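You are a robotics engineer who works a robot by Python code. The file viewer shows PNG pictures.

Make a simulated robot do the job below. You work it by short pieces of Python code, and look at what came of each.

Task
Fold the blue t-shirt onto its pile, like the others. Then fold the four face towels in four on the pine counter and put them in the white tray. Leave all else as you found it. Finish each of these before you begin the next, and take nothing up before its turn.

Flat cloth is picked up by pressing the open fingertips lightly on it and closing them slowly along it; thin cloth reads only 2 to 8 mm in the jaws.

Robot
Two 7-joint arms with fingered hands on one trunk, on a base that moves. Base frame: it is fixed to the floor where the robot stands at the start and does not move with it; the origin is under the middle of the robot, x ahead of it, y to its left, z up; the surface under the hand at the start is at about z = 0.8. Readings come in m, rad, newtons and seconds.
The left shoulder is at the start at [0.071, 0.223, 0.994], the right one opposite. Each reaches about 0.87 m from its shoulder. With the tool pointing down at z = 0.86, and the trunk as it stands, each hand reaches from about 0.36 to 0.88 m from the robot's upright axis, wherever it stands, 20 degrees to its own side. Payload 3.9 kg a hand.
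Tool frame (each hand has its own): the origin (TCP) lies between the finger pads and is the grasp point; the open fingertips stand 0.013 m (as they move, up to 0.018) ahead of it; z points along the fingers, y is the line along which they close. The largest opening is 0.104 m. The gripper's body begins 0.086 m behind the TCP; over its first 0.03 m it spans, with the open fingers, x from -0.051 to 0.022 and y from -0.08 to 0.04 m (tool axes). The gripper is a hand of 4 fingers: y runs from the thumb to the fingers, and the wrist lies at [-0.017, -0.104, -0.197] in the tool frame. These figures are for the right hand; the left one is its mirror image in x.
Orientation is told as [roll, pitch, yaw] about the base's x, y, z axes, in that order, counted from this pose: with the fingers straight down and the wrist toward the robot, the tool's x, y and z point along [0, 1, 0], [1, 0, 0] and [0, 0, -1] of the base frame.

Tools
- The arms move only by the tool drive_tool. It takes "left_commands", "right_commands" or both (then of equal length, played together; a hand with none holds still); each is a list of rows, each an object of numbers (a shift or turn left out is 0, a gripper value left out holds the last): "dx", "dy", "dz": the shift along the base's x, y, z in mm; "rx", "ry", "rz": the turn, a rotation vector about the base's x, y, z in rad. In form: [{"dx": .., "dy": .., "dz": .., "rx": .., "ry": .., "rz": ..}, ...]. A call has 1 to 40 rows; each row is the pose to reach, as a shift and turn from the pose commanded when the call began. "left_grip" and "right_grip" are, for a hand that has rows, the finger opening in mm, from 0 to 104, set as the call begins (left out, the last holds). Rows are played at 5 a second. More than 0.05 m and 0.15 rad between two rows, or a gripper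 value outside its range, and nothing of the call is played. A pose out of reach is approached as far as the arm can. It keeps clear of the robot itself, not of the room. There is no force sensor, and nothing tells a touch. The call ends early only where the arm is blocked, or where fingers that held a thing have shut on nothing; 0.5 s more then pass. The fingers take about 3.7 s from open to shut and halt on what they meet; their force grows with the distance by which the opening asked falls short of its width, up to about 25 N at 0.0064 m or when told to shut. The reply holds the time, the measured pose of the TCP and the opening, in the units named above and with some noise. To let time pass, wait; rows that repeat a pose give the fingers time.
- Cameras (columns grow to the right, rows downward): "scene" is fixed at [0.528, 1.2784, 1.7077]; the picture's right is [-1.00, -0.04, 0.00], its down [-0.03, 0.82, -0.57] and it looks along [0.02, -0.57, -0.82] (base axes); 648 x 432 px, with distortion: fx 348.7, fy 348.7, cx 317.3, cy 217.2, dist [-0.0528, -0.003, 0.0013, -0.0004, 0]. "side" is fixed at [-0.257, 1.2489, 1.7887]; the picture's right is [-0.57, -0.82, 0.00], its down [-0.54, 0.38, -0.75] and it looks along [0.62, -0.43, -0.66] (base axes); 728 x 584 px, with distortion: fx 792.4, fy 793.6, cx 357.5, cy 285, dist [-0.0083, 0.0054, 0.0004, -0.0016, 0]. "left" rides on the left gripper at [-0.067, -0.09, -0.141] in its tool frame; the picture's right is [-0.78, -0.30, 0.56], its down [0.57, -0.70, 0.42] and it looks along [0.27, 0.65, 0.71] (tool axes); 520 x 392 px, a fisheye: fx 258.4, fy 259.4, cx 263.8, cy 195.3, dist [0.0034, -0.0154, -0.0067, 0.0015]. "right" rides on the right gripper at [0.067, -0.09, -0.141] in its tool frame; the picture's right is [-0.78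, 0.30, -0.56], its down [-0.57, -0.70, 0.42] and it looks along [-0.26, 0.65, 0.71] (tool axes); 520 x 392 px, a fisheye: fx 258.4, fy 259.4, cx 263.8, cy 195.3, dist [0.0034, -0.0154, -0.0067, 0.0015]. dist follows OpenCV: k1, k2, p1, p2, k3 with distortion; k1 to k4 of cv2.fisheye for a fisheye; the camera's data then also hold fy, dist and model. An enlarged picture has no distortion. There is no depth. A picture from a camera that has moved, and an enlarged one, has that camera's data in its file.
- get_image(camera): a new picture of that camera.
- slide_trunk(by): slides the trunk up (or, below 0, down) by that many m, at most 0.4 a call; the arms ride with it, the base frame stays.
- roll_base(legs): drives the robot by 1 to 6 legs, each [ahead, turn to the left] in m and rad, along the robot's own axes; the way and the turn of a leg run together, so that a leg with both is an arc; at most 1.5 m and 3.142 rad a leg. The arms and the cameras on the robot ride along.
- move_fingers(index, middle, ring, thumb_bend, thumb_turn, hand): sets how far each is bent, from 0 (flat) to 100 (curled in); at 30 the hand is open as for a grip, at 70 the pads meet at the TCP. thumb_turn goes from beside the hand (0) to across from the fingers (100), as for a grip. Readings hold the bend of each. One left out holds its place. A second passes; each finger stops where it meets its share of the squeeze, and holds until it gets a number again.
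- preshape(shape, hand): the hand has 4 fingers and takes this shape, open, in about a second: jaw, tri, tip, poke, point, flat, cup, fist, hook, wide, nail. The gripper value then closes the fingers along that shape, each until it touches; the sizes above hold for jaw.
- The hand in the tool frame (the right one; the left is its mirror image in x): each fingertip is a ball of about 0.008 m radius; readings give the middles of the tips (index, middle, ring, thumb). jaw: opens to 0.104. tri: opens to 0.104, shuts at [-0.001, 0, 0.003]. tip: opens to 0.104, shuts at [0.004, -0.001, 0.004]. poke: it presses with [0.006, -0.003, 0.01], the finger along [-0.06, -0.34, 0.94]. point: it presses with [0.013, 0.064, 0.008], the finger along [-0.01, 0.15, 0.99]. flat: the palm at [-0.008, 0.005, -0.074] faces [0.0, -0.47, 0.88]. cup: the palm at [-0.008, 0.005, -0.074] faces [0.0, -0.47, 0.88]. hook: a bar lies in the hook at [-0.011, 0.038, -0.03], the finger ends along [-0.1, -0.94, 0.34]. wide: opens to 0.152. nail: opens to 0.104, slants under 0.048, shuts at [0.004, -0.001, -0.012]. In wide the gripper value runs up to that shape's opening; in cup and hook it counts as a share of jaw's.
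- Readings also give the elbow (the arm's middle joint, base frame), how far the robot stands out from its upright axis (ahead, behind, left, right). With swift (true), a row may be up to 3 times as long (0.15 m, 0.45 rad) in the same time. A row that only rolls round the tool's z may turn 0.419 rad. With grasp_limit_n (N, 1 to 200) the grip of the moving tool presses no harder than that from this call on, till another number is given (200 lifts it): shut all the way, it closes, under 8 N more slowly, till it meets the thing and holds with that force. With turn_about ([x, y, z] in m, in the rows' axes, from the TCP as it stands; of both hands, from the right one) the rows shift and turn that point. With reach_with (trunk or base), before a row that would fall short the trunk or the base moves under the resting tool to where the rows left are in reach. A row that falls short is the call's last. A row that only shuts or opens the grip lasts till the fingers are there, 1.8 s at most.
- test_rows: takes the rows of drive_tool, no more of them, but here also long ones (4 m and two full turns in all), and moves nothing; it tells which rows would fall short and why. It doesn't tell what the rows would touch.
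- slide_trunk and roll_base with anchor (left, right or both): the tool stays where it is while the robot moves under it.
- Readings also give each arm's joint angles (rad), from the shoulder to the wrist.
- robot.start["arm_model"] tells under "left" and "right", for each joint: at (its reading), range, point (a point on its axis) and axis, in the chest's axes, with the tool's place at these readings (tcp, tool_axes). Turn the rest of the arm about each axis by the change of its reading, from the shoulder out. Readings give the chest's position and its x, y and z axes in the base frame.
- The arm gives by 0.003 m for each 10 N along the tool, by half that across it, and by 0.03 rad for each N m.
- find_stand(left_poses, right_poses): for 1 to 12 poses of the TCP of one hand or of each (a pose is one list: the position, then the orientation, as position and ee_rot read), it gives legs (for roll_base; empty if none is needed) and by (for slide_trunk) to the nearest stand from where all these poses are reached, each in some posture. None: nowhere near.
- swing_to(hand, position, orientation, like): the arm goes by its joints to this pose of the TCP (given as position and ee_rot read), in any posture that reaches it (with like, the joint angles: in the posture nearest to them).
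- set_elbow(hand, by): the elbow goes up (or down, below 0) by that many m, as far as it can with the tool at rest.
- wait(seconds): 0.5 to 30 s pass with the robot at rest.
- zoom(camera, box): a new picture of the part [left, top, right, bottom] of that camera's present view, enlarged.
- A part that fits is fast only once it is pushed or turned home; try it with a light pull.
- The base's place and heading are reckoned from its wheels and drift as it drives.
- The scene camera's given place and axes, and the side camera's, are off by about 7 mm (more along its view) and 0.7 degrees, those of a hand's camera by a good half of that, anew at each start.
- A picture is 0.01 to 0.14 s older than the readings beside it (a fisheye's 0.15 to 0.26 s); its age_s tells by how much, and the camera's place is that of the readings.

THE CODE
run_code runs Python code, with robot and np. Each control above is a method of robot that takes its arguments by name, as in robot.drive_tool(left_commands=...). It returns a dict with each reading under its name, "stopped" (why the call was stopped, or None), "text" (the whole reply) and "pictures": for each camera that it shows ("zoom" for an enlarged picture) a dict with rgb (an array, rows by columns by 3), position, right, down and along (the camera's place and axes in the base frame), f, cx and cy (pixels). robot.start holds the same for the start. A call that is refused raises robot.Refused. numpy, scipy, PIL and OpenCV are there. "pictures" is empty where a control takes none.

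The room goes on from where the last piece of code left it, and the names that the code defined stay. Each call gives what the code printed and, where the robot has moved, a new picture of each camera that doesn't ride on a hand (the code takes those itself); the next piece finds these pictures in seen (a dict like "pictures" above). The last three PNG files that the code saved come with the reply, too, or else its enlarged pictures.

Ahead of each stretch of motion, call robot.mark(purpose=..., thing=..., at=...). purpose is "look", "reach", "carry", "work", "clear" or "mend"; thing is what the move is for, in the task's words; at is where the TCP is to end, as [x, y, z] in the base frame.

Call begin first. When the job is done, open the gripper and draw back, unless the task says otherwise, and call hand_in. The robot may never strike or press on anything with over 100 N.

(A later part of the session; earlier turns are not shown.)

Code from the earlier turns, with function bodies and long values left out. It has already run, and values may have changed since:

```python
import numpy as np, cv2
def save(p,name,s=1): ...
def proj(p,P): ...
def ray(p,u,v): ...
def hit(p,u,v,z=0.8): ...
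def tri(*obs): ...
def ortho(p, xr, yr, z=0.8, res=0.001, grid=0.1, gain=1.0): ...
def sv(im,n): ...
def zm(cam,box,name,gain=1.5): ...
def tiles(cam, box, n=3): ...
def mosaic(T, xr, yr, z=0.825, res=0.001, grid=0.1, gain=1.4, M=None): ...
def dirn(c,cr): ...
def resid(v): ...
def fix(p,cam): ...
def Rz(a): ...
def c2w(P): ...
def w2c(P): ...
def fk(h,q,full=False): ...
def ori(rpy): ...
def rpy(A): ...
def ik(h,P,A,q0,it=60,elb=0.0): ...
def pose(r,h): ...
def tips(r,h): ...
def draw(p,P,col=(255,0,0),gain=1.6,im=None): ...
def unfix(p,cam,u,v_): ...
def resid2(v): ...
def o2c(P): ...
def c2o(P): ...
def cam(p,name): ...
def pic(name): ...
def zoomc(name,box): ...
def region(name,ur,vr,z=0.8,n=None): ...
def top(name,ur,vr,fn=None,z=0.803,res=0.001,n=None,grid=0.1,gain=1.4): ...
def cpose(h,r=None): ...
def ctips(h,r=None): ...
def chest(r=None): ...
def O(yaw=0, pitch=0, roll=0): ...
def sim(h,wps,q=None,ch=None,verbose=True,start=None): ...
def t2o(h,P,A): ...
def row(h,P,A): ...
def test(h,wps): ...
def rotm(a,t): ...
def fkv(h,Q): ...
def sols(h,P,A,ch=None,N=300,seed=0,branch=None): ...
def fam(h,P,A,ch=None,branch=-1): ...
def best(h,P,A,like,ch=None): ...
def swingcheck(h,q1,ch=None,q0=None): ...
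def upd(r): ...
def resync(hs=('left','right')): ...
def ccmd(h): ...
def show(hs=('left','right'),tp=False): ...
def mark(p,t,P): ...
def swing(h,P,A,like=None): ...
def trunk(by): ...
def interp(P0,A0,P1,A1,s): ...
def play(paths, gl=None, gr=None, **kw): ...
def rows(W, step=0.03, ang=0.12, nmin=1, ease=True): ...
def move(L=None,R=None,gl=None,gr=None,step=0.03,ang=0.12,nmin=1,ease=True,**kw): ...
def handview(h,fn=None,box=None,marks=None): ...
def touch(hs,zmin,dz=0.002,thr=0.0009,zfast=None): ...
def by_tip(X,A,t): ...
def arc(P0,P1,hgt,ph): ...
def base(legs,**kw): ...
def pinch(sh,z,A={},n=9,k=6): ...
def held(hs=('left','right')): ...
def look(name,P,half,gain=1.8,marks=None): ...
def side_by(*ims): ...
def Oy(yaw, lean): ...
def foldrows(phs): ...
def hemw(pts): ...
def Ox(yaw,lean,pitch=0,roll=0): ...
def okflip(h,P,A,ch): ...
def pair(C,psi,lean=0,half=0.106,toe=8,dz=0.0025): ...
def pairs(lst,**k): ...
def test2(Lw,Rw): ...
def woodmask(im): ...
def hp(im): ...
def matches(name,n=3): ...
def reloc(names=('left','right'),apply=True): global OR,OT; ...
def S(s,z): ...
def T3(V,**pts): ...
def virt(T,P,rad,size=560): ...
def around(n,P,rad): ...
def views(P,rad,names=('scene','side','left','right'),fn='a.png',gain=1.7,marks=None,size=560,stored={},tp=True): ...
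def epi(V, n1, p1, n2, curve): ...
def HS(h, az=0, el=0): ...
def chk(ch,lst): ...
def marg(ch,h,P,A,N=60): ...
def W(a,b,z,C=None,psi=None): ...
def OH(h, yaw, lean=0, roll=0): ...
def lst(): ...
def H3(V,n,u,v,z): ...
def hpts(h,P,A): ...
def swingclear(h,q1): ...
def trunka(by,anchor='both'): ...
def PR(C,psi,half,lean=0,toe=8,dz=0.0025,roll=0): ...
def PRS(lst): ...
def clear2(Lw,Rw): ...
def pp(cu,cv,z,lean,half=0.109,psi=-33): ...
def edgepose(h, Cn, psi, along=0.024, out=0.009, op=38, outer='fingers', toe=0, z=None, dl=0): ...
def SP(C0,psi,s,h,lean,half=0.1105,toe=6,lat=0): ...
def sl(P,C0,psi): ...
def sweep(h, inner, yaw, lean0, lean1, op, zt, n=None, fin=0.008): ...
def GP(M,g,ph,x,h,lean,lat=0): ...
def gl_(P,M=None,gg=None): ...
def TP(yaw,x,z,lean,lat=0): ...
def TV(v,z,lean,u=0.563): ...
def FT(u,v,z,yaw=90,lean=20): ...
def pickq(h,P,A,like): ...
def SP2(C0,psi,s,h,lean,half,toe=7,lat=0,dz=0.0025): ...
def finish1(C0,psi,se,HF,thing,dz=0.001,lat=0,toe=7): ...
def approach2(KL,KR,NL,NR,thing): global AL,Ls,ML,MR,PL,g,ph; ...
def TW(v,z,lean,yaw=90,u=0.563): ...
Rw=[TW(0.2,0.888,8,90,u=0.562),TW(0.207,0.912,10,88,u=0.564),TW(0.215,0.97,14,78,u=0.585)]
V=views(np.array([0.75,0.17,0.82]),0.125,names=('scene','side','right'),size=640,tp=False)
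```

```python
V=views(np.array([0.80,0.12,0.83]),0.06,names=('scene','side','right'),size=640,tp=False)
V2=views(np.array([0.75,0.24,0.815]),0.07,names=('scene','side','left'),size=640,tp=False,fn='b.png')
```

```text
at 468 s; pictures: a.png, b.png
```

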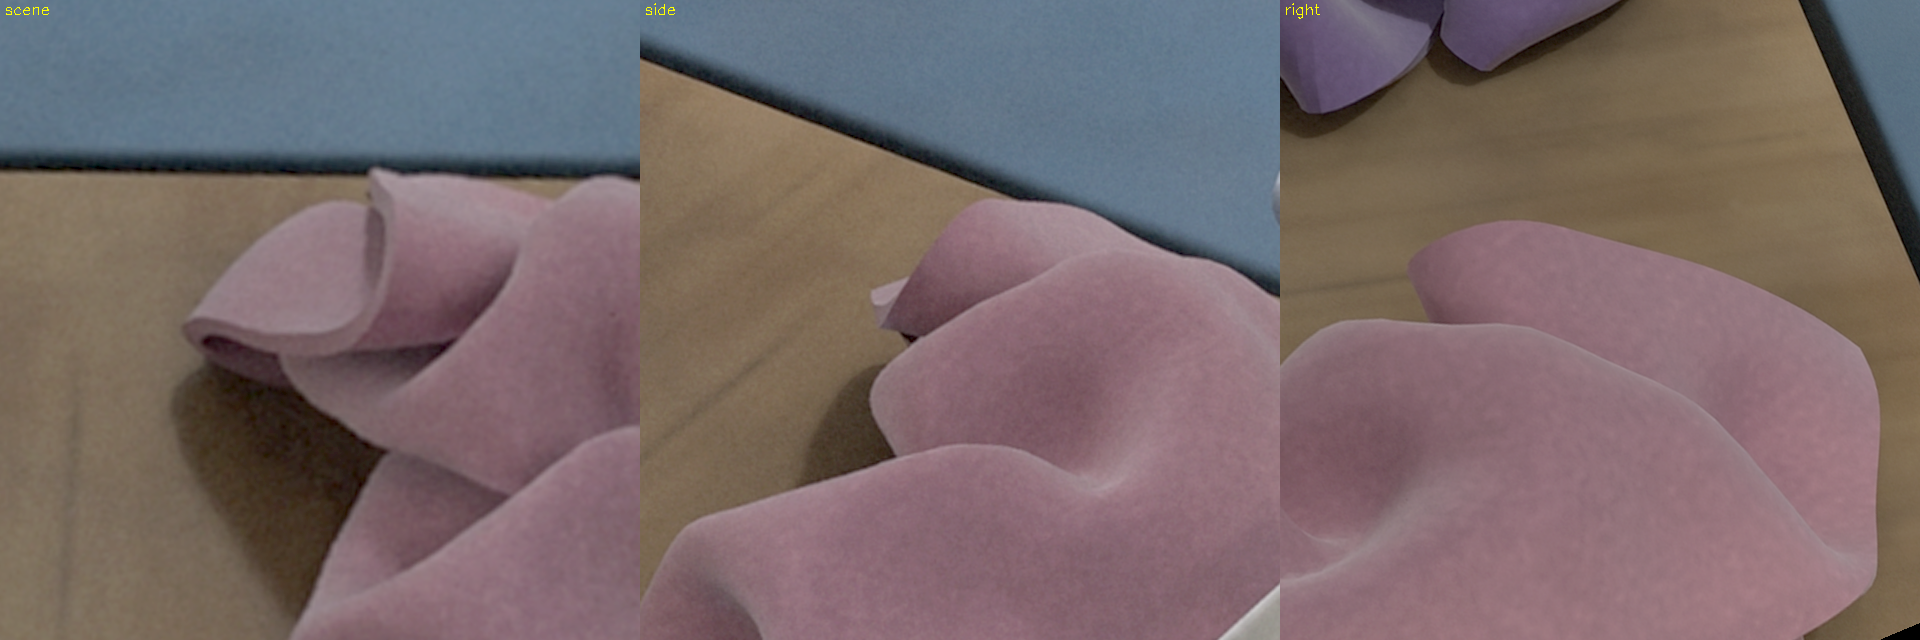

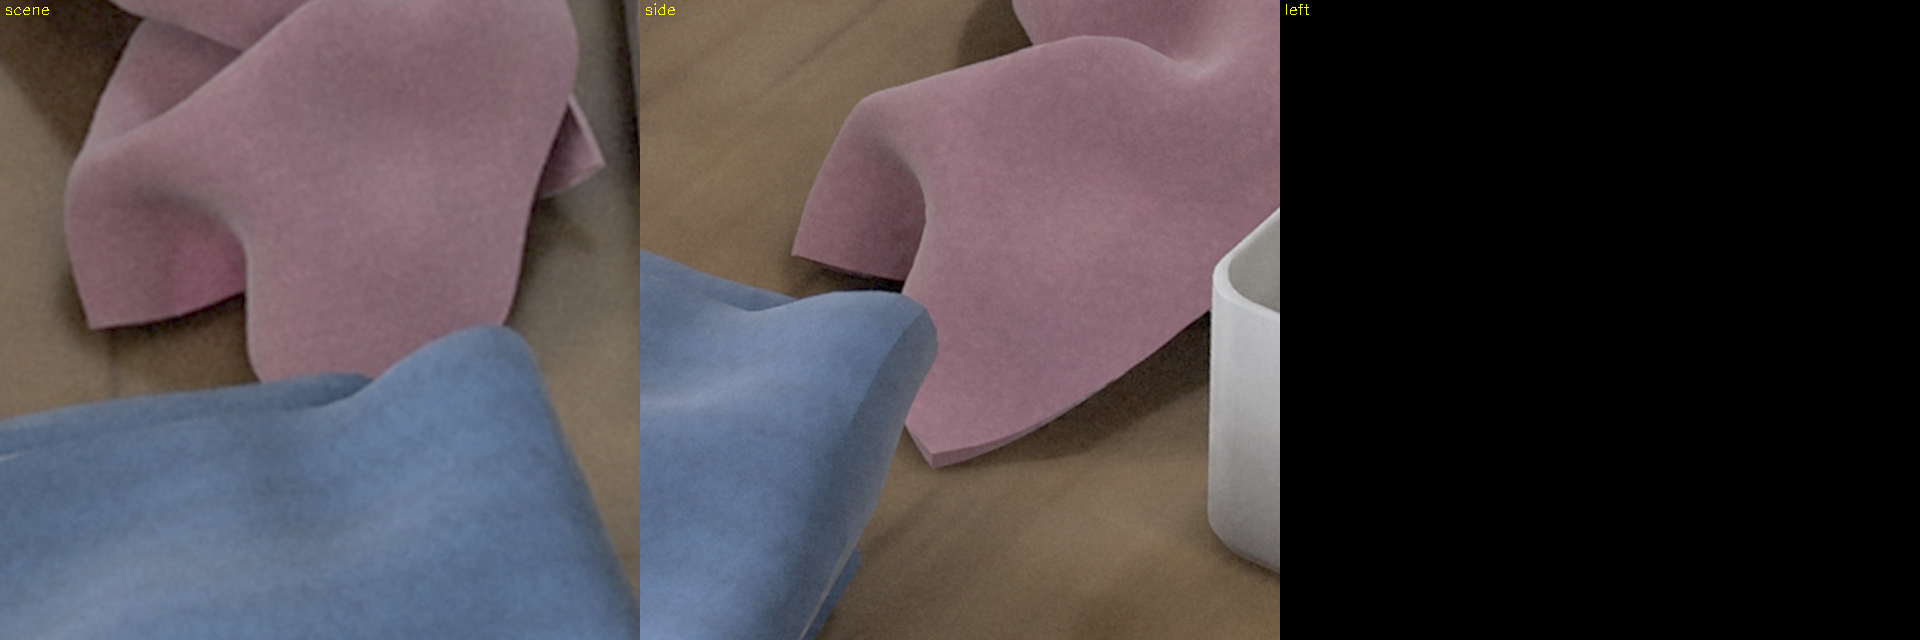

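```python
V=V2
C1=H3(V,'side',934,459,0.8055);print('C1',C1,H3(V,'side',906,428,0.8055))
cv=[(934,459),(1000,440),(1070,405),(1140,362),(1210,310)]
for p in [(508,322),(522,260),(535,200),(552,150)]:epi(V,'scene',p,'side',cv)
cv=[(905,290),(920,250),(927,200),(915,160),(885,120),(865,100)]
for p in [(255,372),(248,320),(250,260),(235,215)]:epi(V,'scene',p,'side',cv)
T3(V,scene=(91,328),side=(793,254))
print('pile');epi(V,'scene',(495,327),'side',[(860,292),(900,293),(925,310),(937,345)])
epi(V,'scene',(350,374),'side',[(700,272),(760,290),(800,298)])
epi(V,'scene',(200,392),'side',[(640,250),(700,272),(760,290),(800,298)])
print(H3(V,'side',860,562,0.805))
im,T=top('side',(0.62,0.90),(0.05,0.36),z=0.81,res=0.0004,grid=0.05);im2,T=top('scene',(0.62,0.90),(0.05,0.36),z=0.81,res=0.0004,grid=0.05);sv(np.hstack([im,im2]),'a.png')
```

```text
C1 [0.7331 0.2732 0.8055] [0.7444 0.268  0.8055]
(508, 322) [0.7092 0.2455 0.8184] res 0.0 [1099.  387.]
(522, 260) [0.7051 0.2282 0.8202] res 0.1 [1160.  347.]
(535, 200) [0.7015 0.214  0.8239] res 0.6 [1210.  310.]
(552, 150) [0.6981 0.2152 0.8324] res 6.2 [1210.  310.]
(255, 372) [0.7641 0.2459 0.8139] res 6.1 [905. 290.]
(248, 320) [0.7657 0.2391 0.8153] res 0.4 [905. 290.]
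(250, 260) [0.765  0.2333 0.8275] res 0.0 [922. 235.]
(235, 215) [0.7681 0.2287 0.8367] res 0.0 [923. 187.]
[0.8002 0.2335 0.8075] res mm [0.3 0.3]
pile
(495, 327) [0.717  0.3073 0.8788] res 0.1 [900. 293.]
(350, 374) [0.7462 0.3028 0.8618] res 0.1 [800. 298.]
(200, 392) [0.777  0.2938 0.8486] res 0.0 [710. 275.]
[0.7258 0.3103 0.805 ]
at 468 s; pictures: a.png
```

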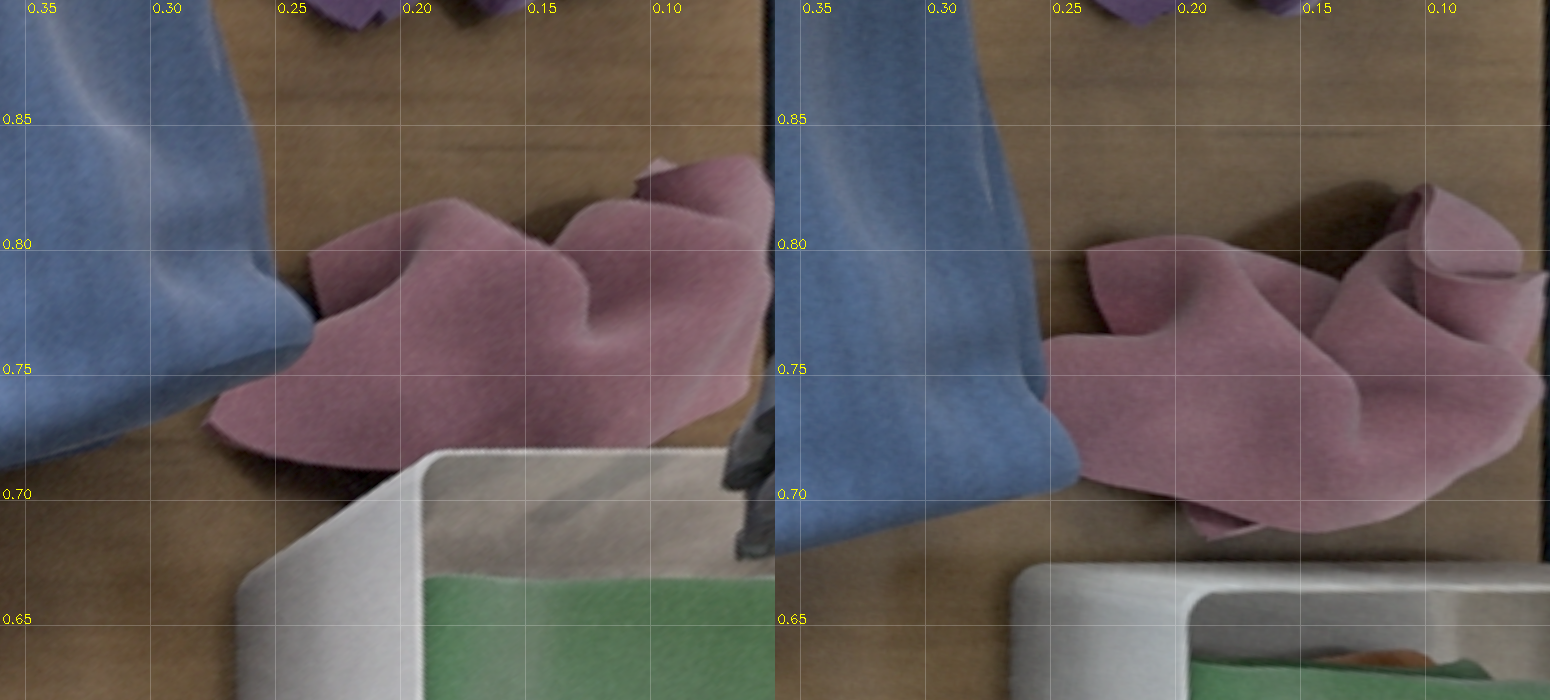

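```python
Pp=np.array([0.736,0.246,0.8155]);Ap=Oy(8,7)
Rw=[((0.65,0.23,0.97),Oy(48,12)),((0.725,0.243,0.93),Oy(18,9)),(Pp+[0,0,0.05],Ap),(Pp,Ap)]
t=test('right',Rw)
fam('right',Pp,Ap)
qw=pickq('right',Pp+[0,0,0.07],Ap,np.array([1.1,0.9,-1.7,1.3,0.5,-0.7,1.2]))
```

```text
right every row is in reach
right fingertips at the last pose, as now bent (base frame): [[0.732, 0.42, 0.808], [0.739, 0.401, 0.808], [0.746, 0.381, 0.812], [0.686, 0.393, 0.816]]
right [0.736  0.246  0.8155] 135
     [ 1.37  1.28 -2.45  1.28 -2.73 -0.12 -1.31] [0.51 0.27 1.33] margin 0.12
     [ 0.7   1.51 -1.72  1.47  0.41 -0.04  1.44] [0.43 0.21 1.28] margin 0.85
     [ 0.57  1.51 -1.5   1.53  0.78 -0.14  1.02] [0.42 0.2  1.28] margin 0.99
     [ 0.38  1.48 -1.23  1.54  0.94 -0.24  0.78] [0.4  0.2  1.26] margin 0.97
     [ 0.04  1.33 -0.67  1.54  1.03 -0.45  0.45] [0.36 0.2  1.21] margin 0.98
     [-0.09  0.69  0.1   1.49  0.75 -0.96 -0.09] [0.32 0.28 1.08] margin 1.02
     [-0.09  0.67  0.12  1.49  0.73 -0.98 -0.11] [0.32 0.28 1.07] margin 1.02
     [ 0.14  0.23  0.59  1.44  0.37 -1.22 -0.52] [0.36 0.39 1.03] margin 0.64
     [ 0.42  0.03  1.01  1.39  0.07 -1.29 -0.83] [0.42 0.47 1.04] margin 0.43
     [ 0.98  0.04  1.8   1.29 -0.45 -1.2  -1.33] [0.52 0.51 1.14] margin 0.44
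     [ 1.13  0.13  2.04  1.26 -0.62 -1.13 -1.46] [0.54 0.51 1.17] margin 0.53
     [ 1.3   0.3   2.36  1.21 -0.86 -0.99 -1.63] [0.57 0.48 1.23] margin 0.21
[ 1.13  1.68 -2.08  1.7   0.79 -0.11  1.12] [0.42 0.21 1.35] [0.787 0.823 0.882]
   tcp [0.59 0.21 0.97] z [-0.1 -0.2 -1. ] wrist [0.59 0.16 1.19] elb [0.34 0.2  1.42]
   tcp [0.59 0.18 0.95] z [-0.2 -0.3 -0.9] wrist [0.6  0.15 1.17] elb [0.34 0.2  1.41]
   tcp [0.61 0.16 0.93] z [-0.2 -0.3 -0.9] wrist [0.6  0.15 1.16] elb [0.35 0.19 1.4 ]
   tcp [0.63 0.15 0.92] z [-0.3 -0.3 -0.9] wrist [0.61 0.15 1.14] elb [0.36 0.19 1.38]
   tcp [0.65 0.15 0.91] z [-0.3 -0.3 -0.9] wrist [0.62 0.16 1.13] elb [0.37 0.19 1.37]
   tcp [0.67 0.16 0.9 ] z [-0.2 -0.3 -0.9] wrist [0.63 0.17 1.12] elb [0.38 0.19 1.36]
   tcp [0.7  0.18 0.89] z [-0.2 -0.2 -1. ] wrist [0.64 0.18 1.11] elb [0.39 0.2  1.36]
   tcp [0.72 0.21 0.89] z [-0.1 -0.1 -1. ] wrist [0.65 0.2  1.1 ] elb [0.4  0.2  1.35]
   tcp [0.74 0.25 0.89] z [-0.1 -0.  -1. ] wrist [0.66 0.22 1.09] elb [0.42 0.21 1.35]
at 468 s; pictures: scene, side
```

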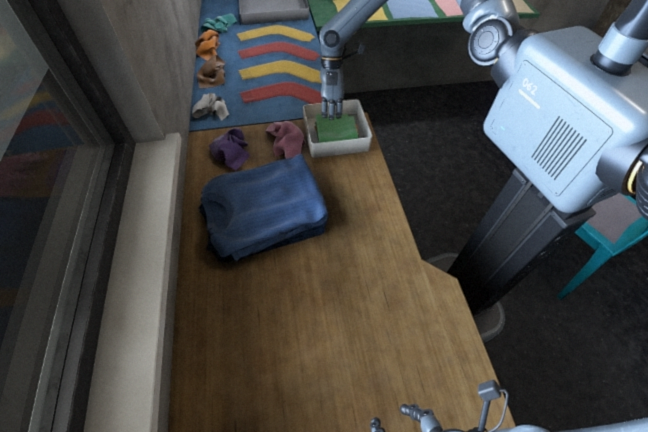

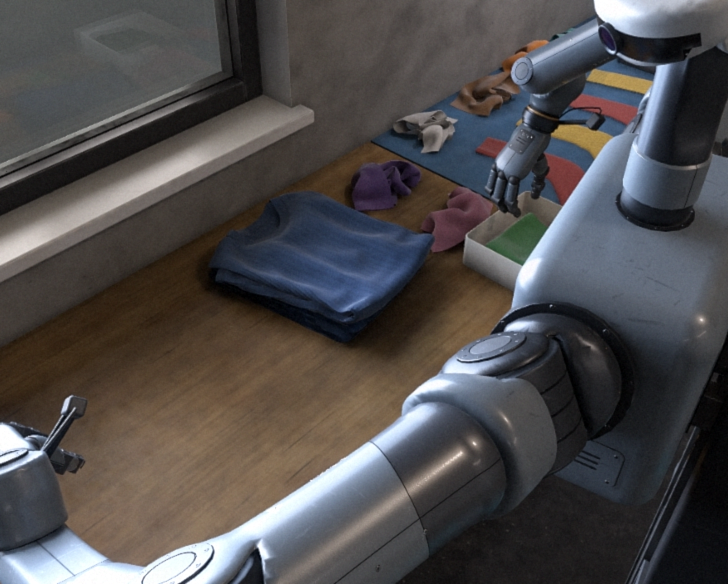

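```python
show()
Pa=Pp+[-0.004,0,0.115]
qw=pickq('right',Pa,Oy(12,7),np.array([0.55,1.8,-1.35,1.85,1.2,-0.3,0.6]))
```

```text
left t 467.8 [0.6509 1.0984 1.0188] err mm [ 0.9 -1.6 -1.2] rot [-0.006  0.001 -0.003] gap 0.0382 [55.0, 55.0, 56.0, 55.0, 100.0] q [0.995, 1.641, -1.63, 1.749, -0.094, 0.188, 2.45]
right t 467.8 [0.5852 0.2151 0.9701] err mm [0.2 0.1 0.1] rot [0.001 0.002 0.002] gap 0.0367 [56.0, 56.0, 56.0, 56.0, 100.0] q [0.424, 2.08, -1.1, 1.892, 2.485, -0.799, -1.588]
[ 0.65  1.81 -1.37  1.84  1.36 -0.31  0.45] [0.38 0.19 1.36] [0.794 0.823 0.924]
   tcp [0.59 0.21 0.97] z [-0.1 -0.2 -1. ] wrist [0.59 0.16 1.19] elb [0.34 0.2  1.42]
   tcp [0.6  0.2  0.96] z [-0.1 -0.3 -1. ] wrist [0.6  0.16 1.18] elb [0.34 0.2  1.41]
   tcp [0.61 0.19 0.95] z [-0.2 -0.3 -0.9] wrist [0.61 0.16 1.17] elb [0.35 0.2  1.4 ]
   tcp [0.63 0.19 0.94] z [-0.2 -0.3 -0.9] wrist [0.62 0.17 1.17] elb [0.35 0.2  1.4 ]
   tcp [0.65 0.19 0.94] z [-0.2 -0.3 -0.9] wrist [0.62 0.17 1.16] elb [0.36 0.19 1.39]
   tcp [0.67 0.2  0.93] z [-0.2 -0.2 -0.9] wrist [0.63 0.18 1.15] elb [0.36 0.19 1.38]
   tcp [0.69 0.21 0.93] z [-0.2 -0.2 -1. ] wrist [0.64 0.19 1.15] elb [0.37 0.19 1.37]
   tcp [0.71 0.22 0.93] z [-0.2 -0.1 -1. ] wrist [0.65 0.2  1.14] elb [0.37 0.19 1.36]
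   tcp [0.73 0.25 0.93] z [-0.1 -0.  -1. ] wrist [0.66 0.21 1.14] elb [0.38 0.19 1.36]
at 468 s; pictures: none, as the robot has not moved
```

```python
mark('reach','pink face towel',Pp)
swing('right',Pa,Oy(12,7),qw)
move(R=[(Pp+[0,0,0.045],Ap)],gr=58,step=0.02)
show(['right'],tp=True)
V=views(np.array([0.735,0.245,0.82]),0.085,names=('scene','side','right'),size=640,marks=[C1])
```

```text
right t 471.9 [0.7354 0.2452 0.8603] err mm [-0.6 -0.8 -0.2] rot [ 0.    -0.001  0.002] gap 0.0559 [48.0, 47.0, 48.0, 49.0, 100.0] q [0.459, 1.621, -1.278, 1.67, 1.04, -0.251, 0.74]
    tips [[0.0101, 0.0363, 0.0039], [-0.0112, 0.0371, 0.0038], [-0.0331, 0.0368, -0.0003], [0.0, -0.0376, 0.0033]] z [0.852  0.852  0.8562 0.8616]
at 472 s; pictures: scene, side, a.png
```

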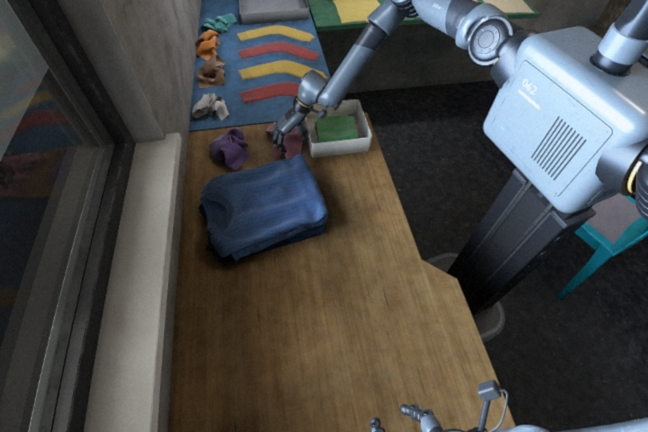

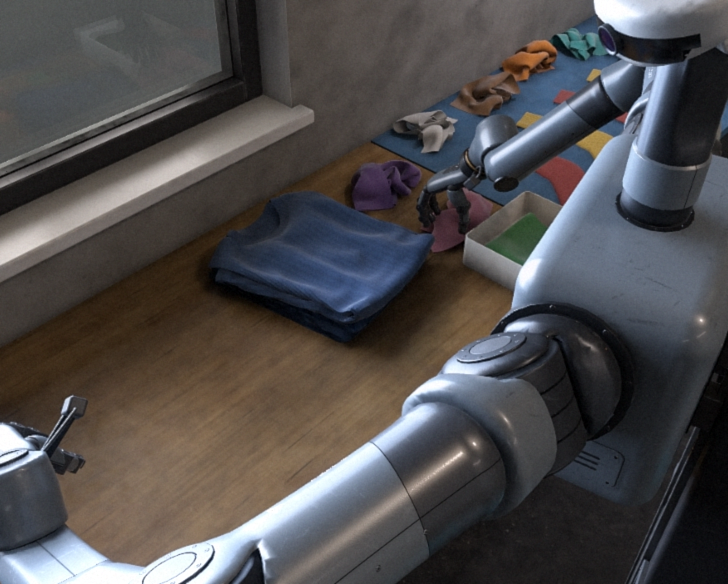

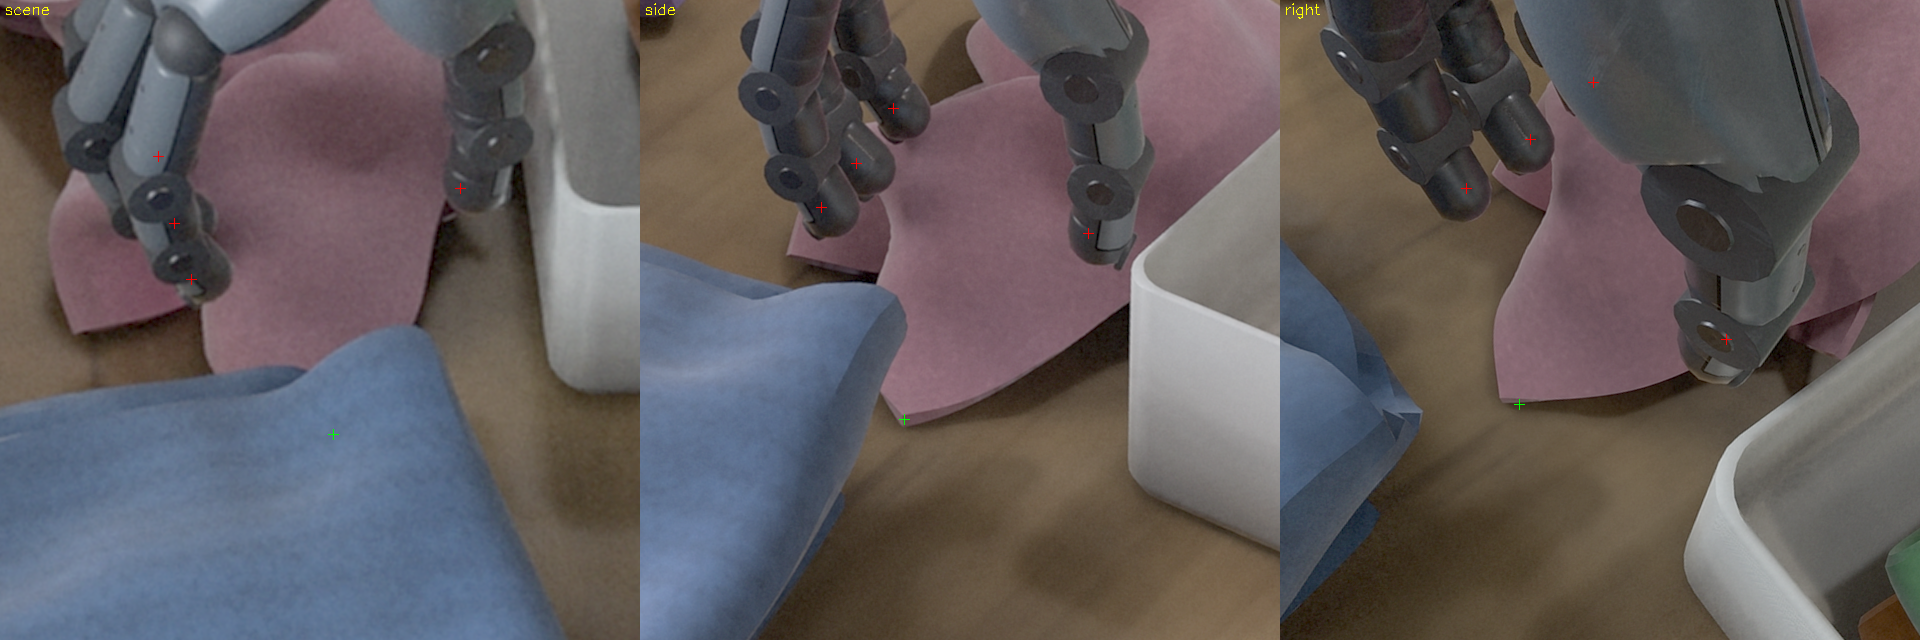

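```python
X=T3(V,scene=(497,55),side=(1080,88));P_,A_=cpose('right');print('thumb joint in tool',(X-P_)@A_)
X=T3(V,scene=(502,142),side=(1100,192));print((X-P_)@A_)
X=T3(V,scene=(160,200),side=(768,98));print('index joint',(X-P_)@A_)
T3(V,side=(1135,262),right=(1728,455))
V2=views(np.array([0.70,0.245,0.92]),0.09,names=('scene','side'),size=800,fn='a.png')
```

```text
[0.6913 0.2543 0.9195] res mm [0.6 0.6]
thumb joint in tool [ 0.0153 -0.0493 -0.0537]
[0.6886 0.2485 0.8846] res mm [0.5 0.5]
[ 0.0099 -0.0485 -0.0186]
[0.7766 0.272  0.8913] res mm [0.2 0.2]
index joint [ 0.0207  0.0405 -0.0361]
[0.6748 0.2578 0.8733] res mm [2.6 2.6]
at 472 s; pictures: a.png
```

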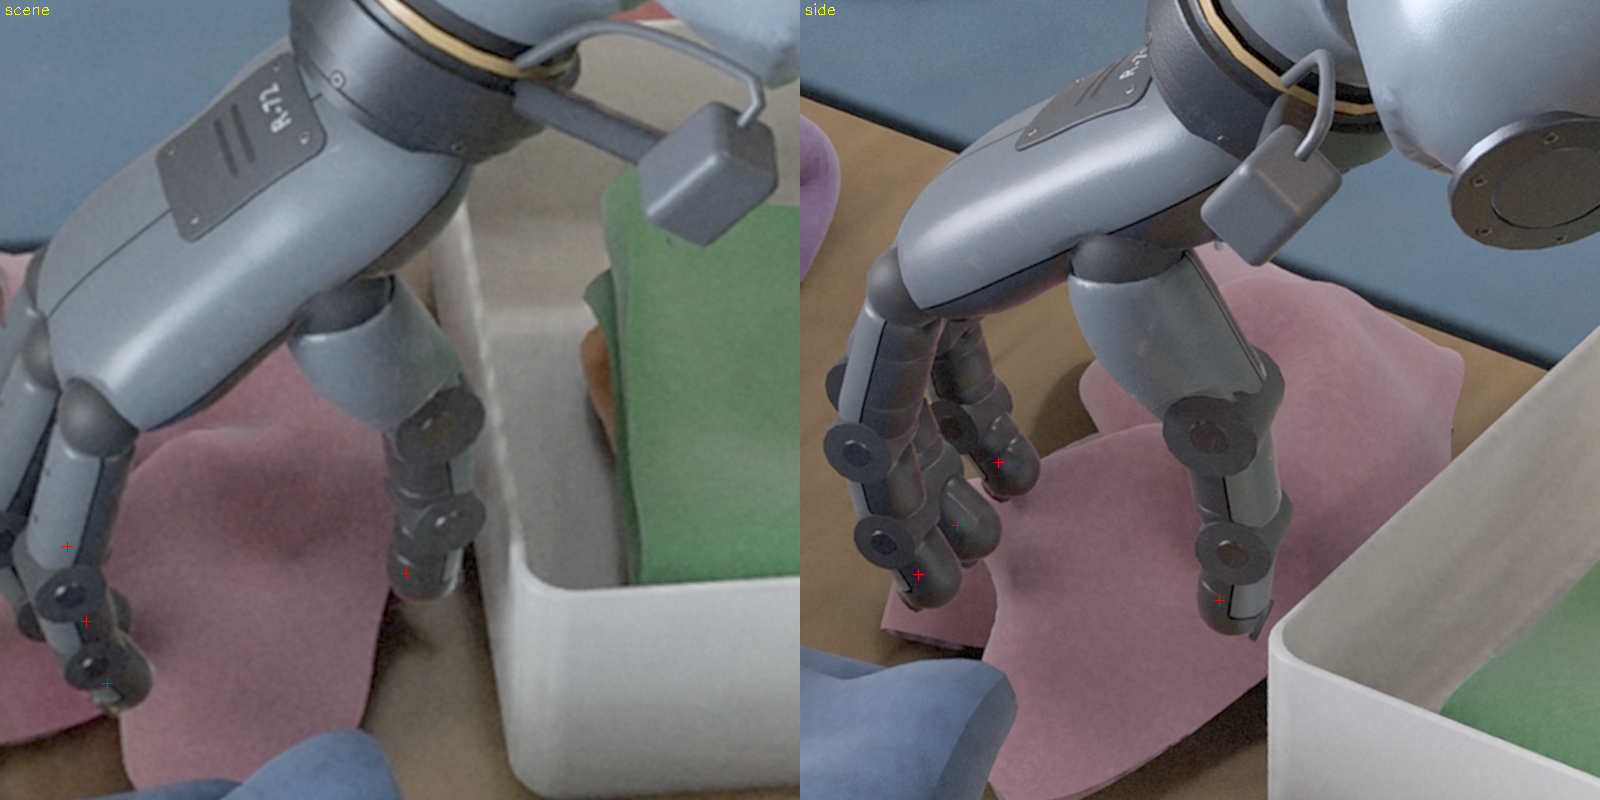

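```python
Pp=np.array([0.741,0.247,0.8185]);Ap=Oy(8,9)
move(R=[(Pp+[0,0,0.025],Ap),(Pp,Ap)],step=0.014)
show(['right'],tp=True)
n=12;Rw=[]
for i in range(n):
    s=min(1,(i+1)/10);Rw.append((Pp+np.array([-0.003,0,-0.0055])*s,Oy(8,9-6*s)))
play({'right':Rw},gr=0)
held(['right']);show(['right'],tp=True)
V=views(np.array([0.735,0.235,0.82]),0.075,names=('scene','side','right'),size=640,tp=False)
```

```text
right t 473.6 [0.7429 0.247  0.8233] err mm [1.9 0.  4.8] rot [-0.008 -0.01   0.003] gap 0.0574 [48.0, 47.0, 49.0, 48.0, 100.0] q [0.529, 1.499, -1.37, 1.536, 1.072, -0.251, 0.696]
    tips [[0.0101, 0.0363, 0.0039], [-0.0112, 0.0371, 0.0038], [-0.0325, 0.0349, -0.0001], [0.0, -0.0376, 0.0033]] z [0.814  0.8142 0.8185 0.8256]
right gap 0.0 thumb to index, middle mm [17.7 18.9] [70.0, 70.0, 72.0, 70.0, 100.0] (empty 12.7, 15.0)
right t 476.5 [0.7404 0.2471 0.8179] err mm [2.4 0.1 4.9] rot [-0.004 -0.004  0.002] gap 0.0 [70.0, 70.0, 72.0, 70.0, 100.0] q [0.248, 1.466, -1.101, 1.525, 0.693, -0.175, 0.958]
    tips [[0.0065, 0.0043, 0.0033], [-0.011, 0.0042, 0.0056], [-0.0288, 0.0002, -0.001], [-0.0008, -0.0117, 0.0048]] z [0.8144 0.8122 0.819  0.8137]
at 477 s; pictures: scene, side, a.png
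```

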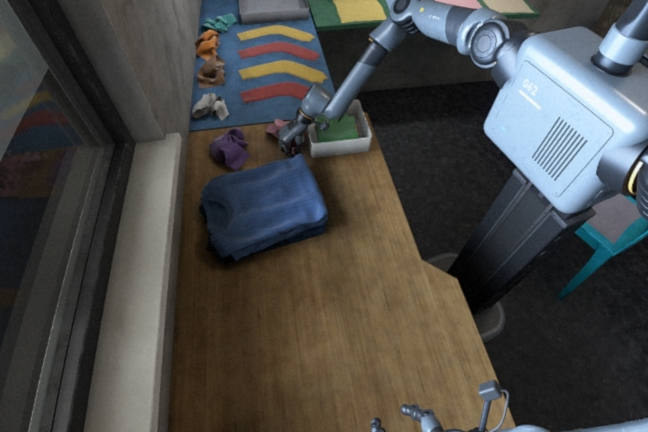

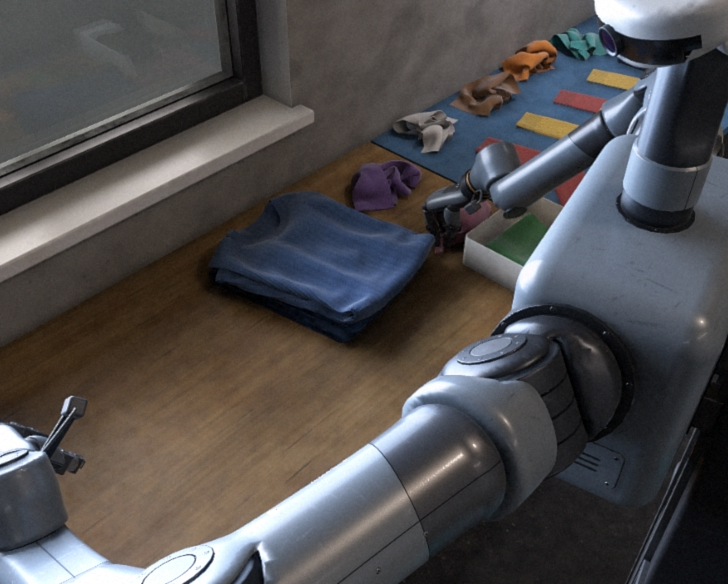

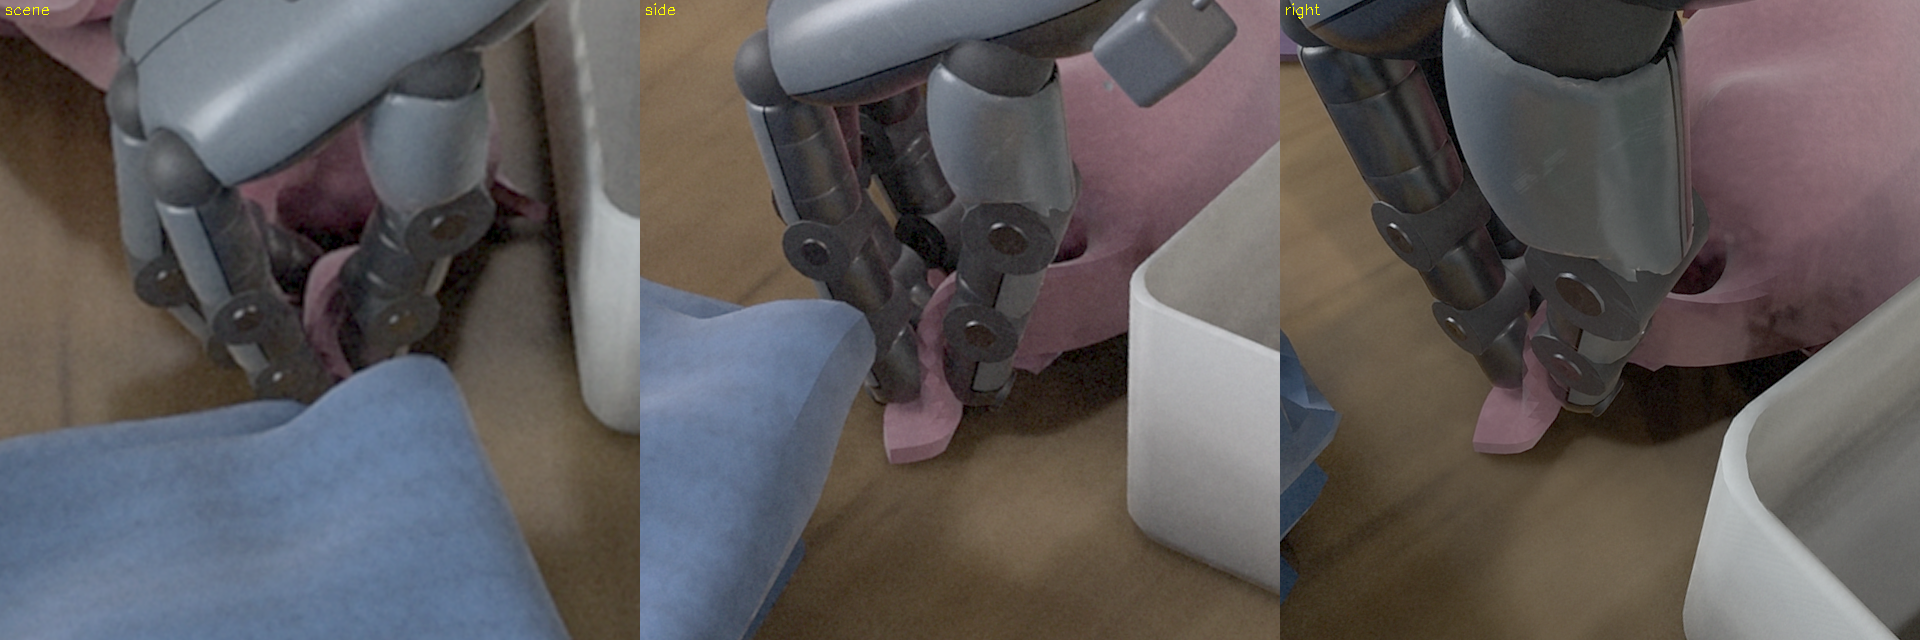

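```python
Rw=[((0.742,0.243,0.86),Oy(8,3)),((0.748,0.21,0.98),OH('right',10,0,10)),((0.745,0.20,1.14),OH('right',15,-8,20)),((0.72,0.26,1.265),OH('right',22,-15,28)),((0.68,0.50,1.275),OH('right',45,-15,28)),((0.68,0.78,1.25),OH('right',68,-15,24))]
test('right',Rw+[((0.72,0.96,1.18),OH('right',75,-15,20))])
for w in Rw+[((0.72,0.96,1.18),OH('right',75,-15,20)),((0.65,0.85,1.0),OH('right',75,-5,10)),((0.56,0.70,0.86),OH('right',75,0,0))]:print(round(marg(chest(),'right',np.array(w[0]),w[1]),2),end=' ')
print(chest())
```

```text
right every row is in reach
right fingertips at the last pose, as now bent (base frame): [[0.541, 1.105, 1.179], [0.557, 1.105, 1.172], [0.576, 1.1, 1.17], [0.548, 1.089, 1.173]]
0.95 0.49 0.28 0.07 0.28 0.59 0.9 0.7 0.43 (array([0.1556, 0.6622, 1.2997]), array([[ 0.9756, -0.2196, -0.0005],
       [ 0.2196,  0.9756,  0.0007],
       [ 0.0003, -0.0008,  1.    ]]))
at 477 s; pictures: scene, side
```

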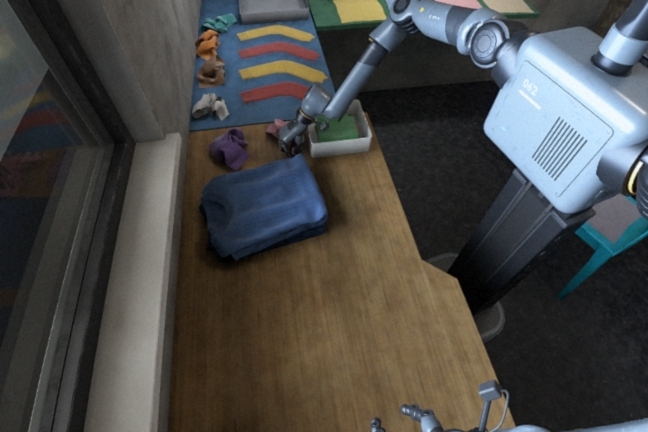

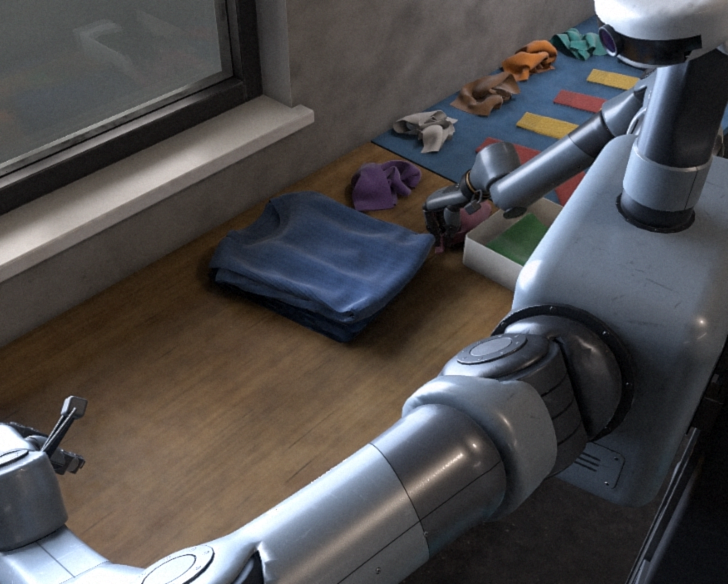

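```python
best=[]
for ln in (-15,-30):
    for rl in (10,28):
        best.append((round(marg(chest(),'right',np.array((0.735,0.25,1.26)),OH('right',18,ln,rl)),2),ln,rl))
print(best)
m_,ln,rl=max(best)
Rw=[((0.742,0.243,0.86),Oy(8,3)),((0.748,0.21,0.98),OH('right',10,-3,rl*0.35)),((0.748,0.20,1.14),OH('right',14,ln*0.6,rl*0.7)),((0.735,0.25,1.26),OH('right',18,ln,rl)),((0.69,0.50,1.275),OH('right',42,ln,(rl+24)/2)),((0.68,0.78,1.245),OH('right',66,-18,22))]
mark('carry','pink face towel',Rw[-1][0])
t=test('right',Rw)
if 'every row' in t['text']:
    move(R=Rw,step=0.036,ang=0.12)
held(['right']);show(['right'])
V=views(np.array([0.68,0.78,1.06]),0.23,names=('scene','side','left','right'),size=600,tp=False)
```

```text
[(np.float64(0.27), -15, 10), (np.float64(0.08), -15, 28), (np.float64(0.0), -30, 10), (np.float64(0.23), -30, 28)]
right every row is in reach
right fingertips at the last pose, as now bent (base frame): [[0.54, 0.921, 1.245], [0.556, 0.919, 1.237], [0.574, 0.912, 1.235], [0.545, 0.905, 1.238]]
right gap 0.0 thumb to index, middle mm [15.7 17.8] [70.0, 70.0, 73.0, 70.0, 100.0] (empty 12.7, 15.0)
right t 483.0 [0.6794 0.7799 1.2446] err mm [-0.6 -0.1 -0.4] rot [-0.001  0.003 -0.002] gap 0.0 [70.0, 70.0, 73.0, 70.0, 100.0] q [1.302, 1.229, -0.983, 2.014, 2.004, -0.714, 0.119]
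at 489 s; pictures: scene, side, a.png
```

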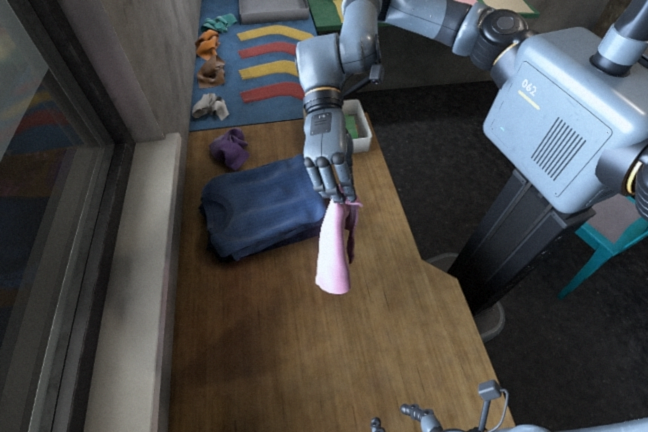

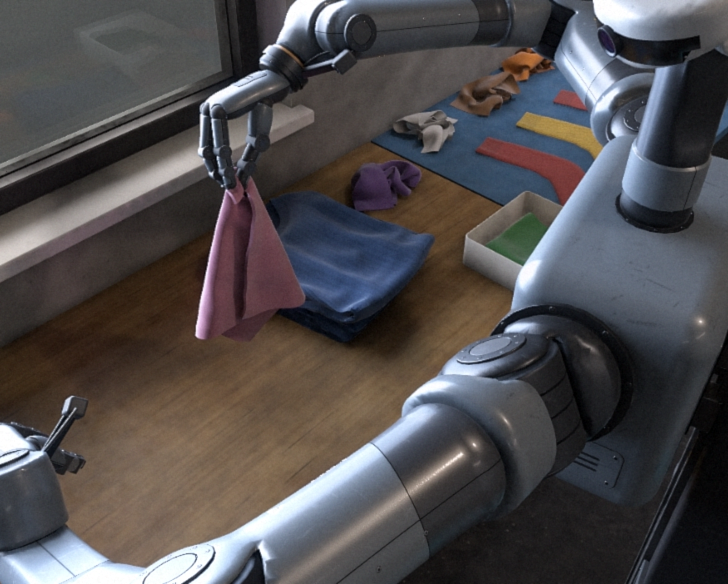

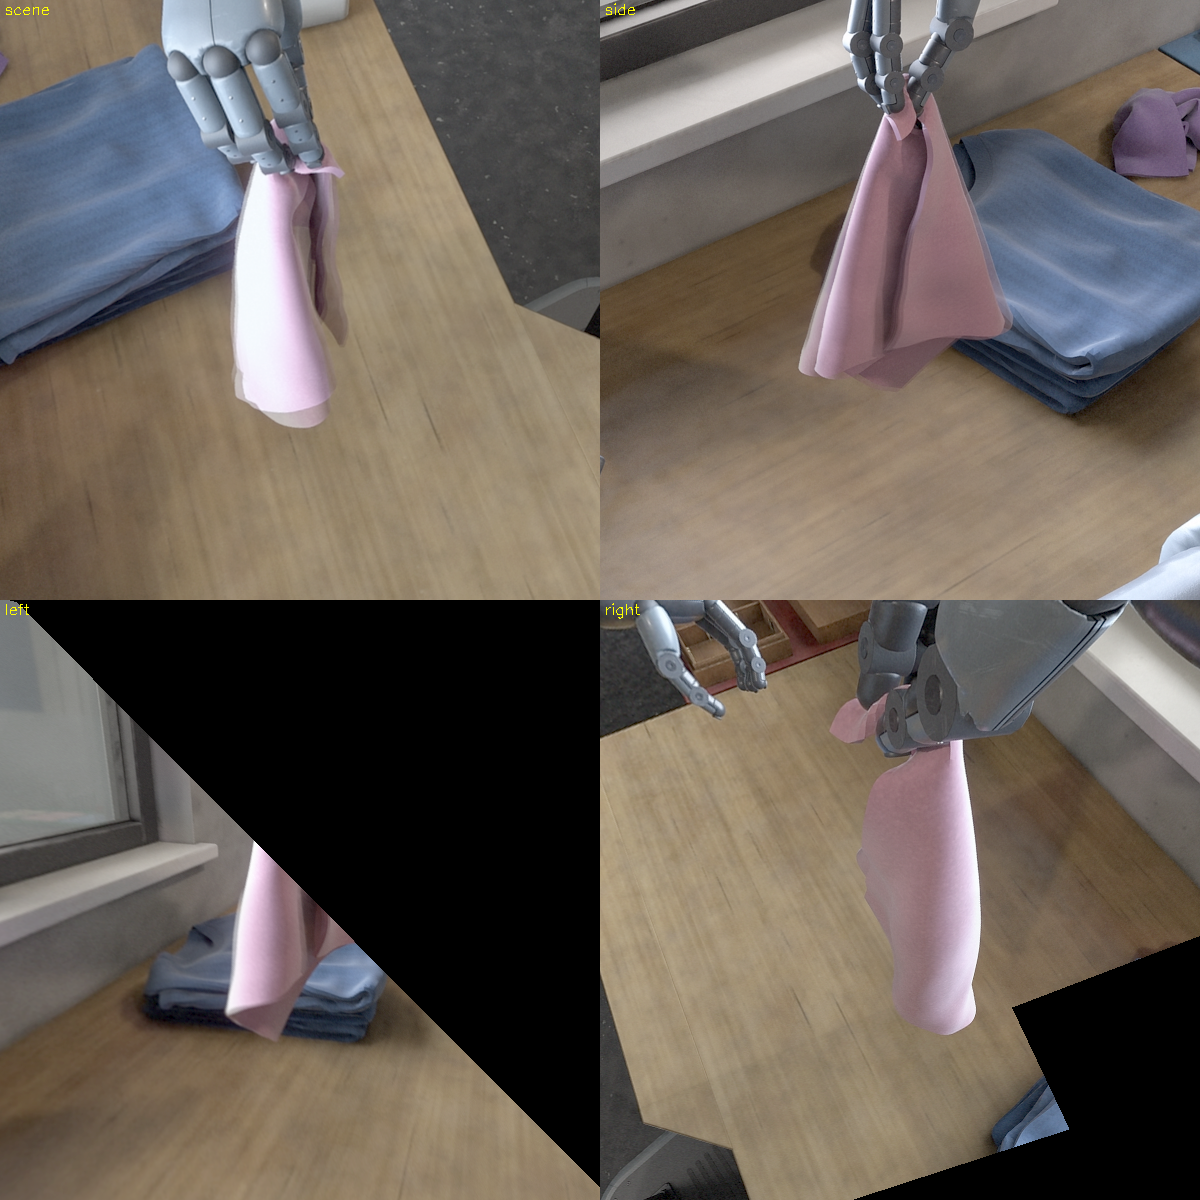

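```python
V=views(np.array([0.68,0.78,1.06]),0.19,names=('scene','side','left','right'),size=750,tp=False,gain=1.3)
```

```text
at 489 s; pictures: a.png
```

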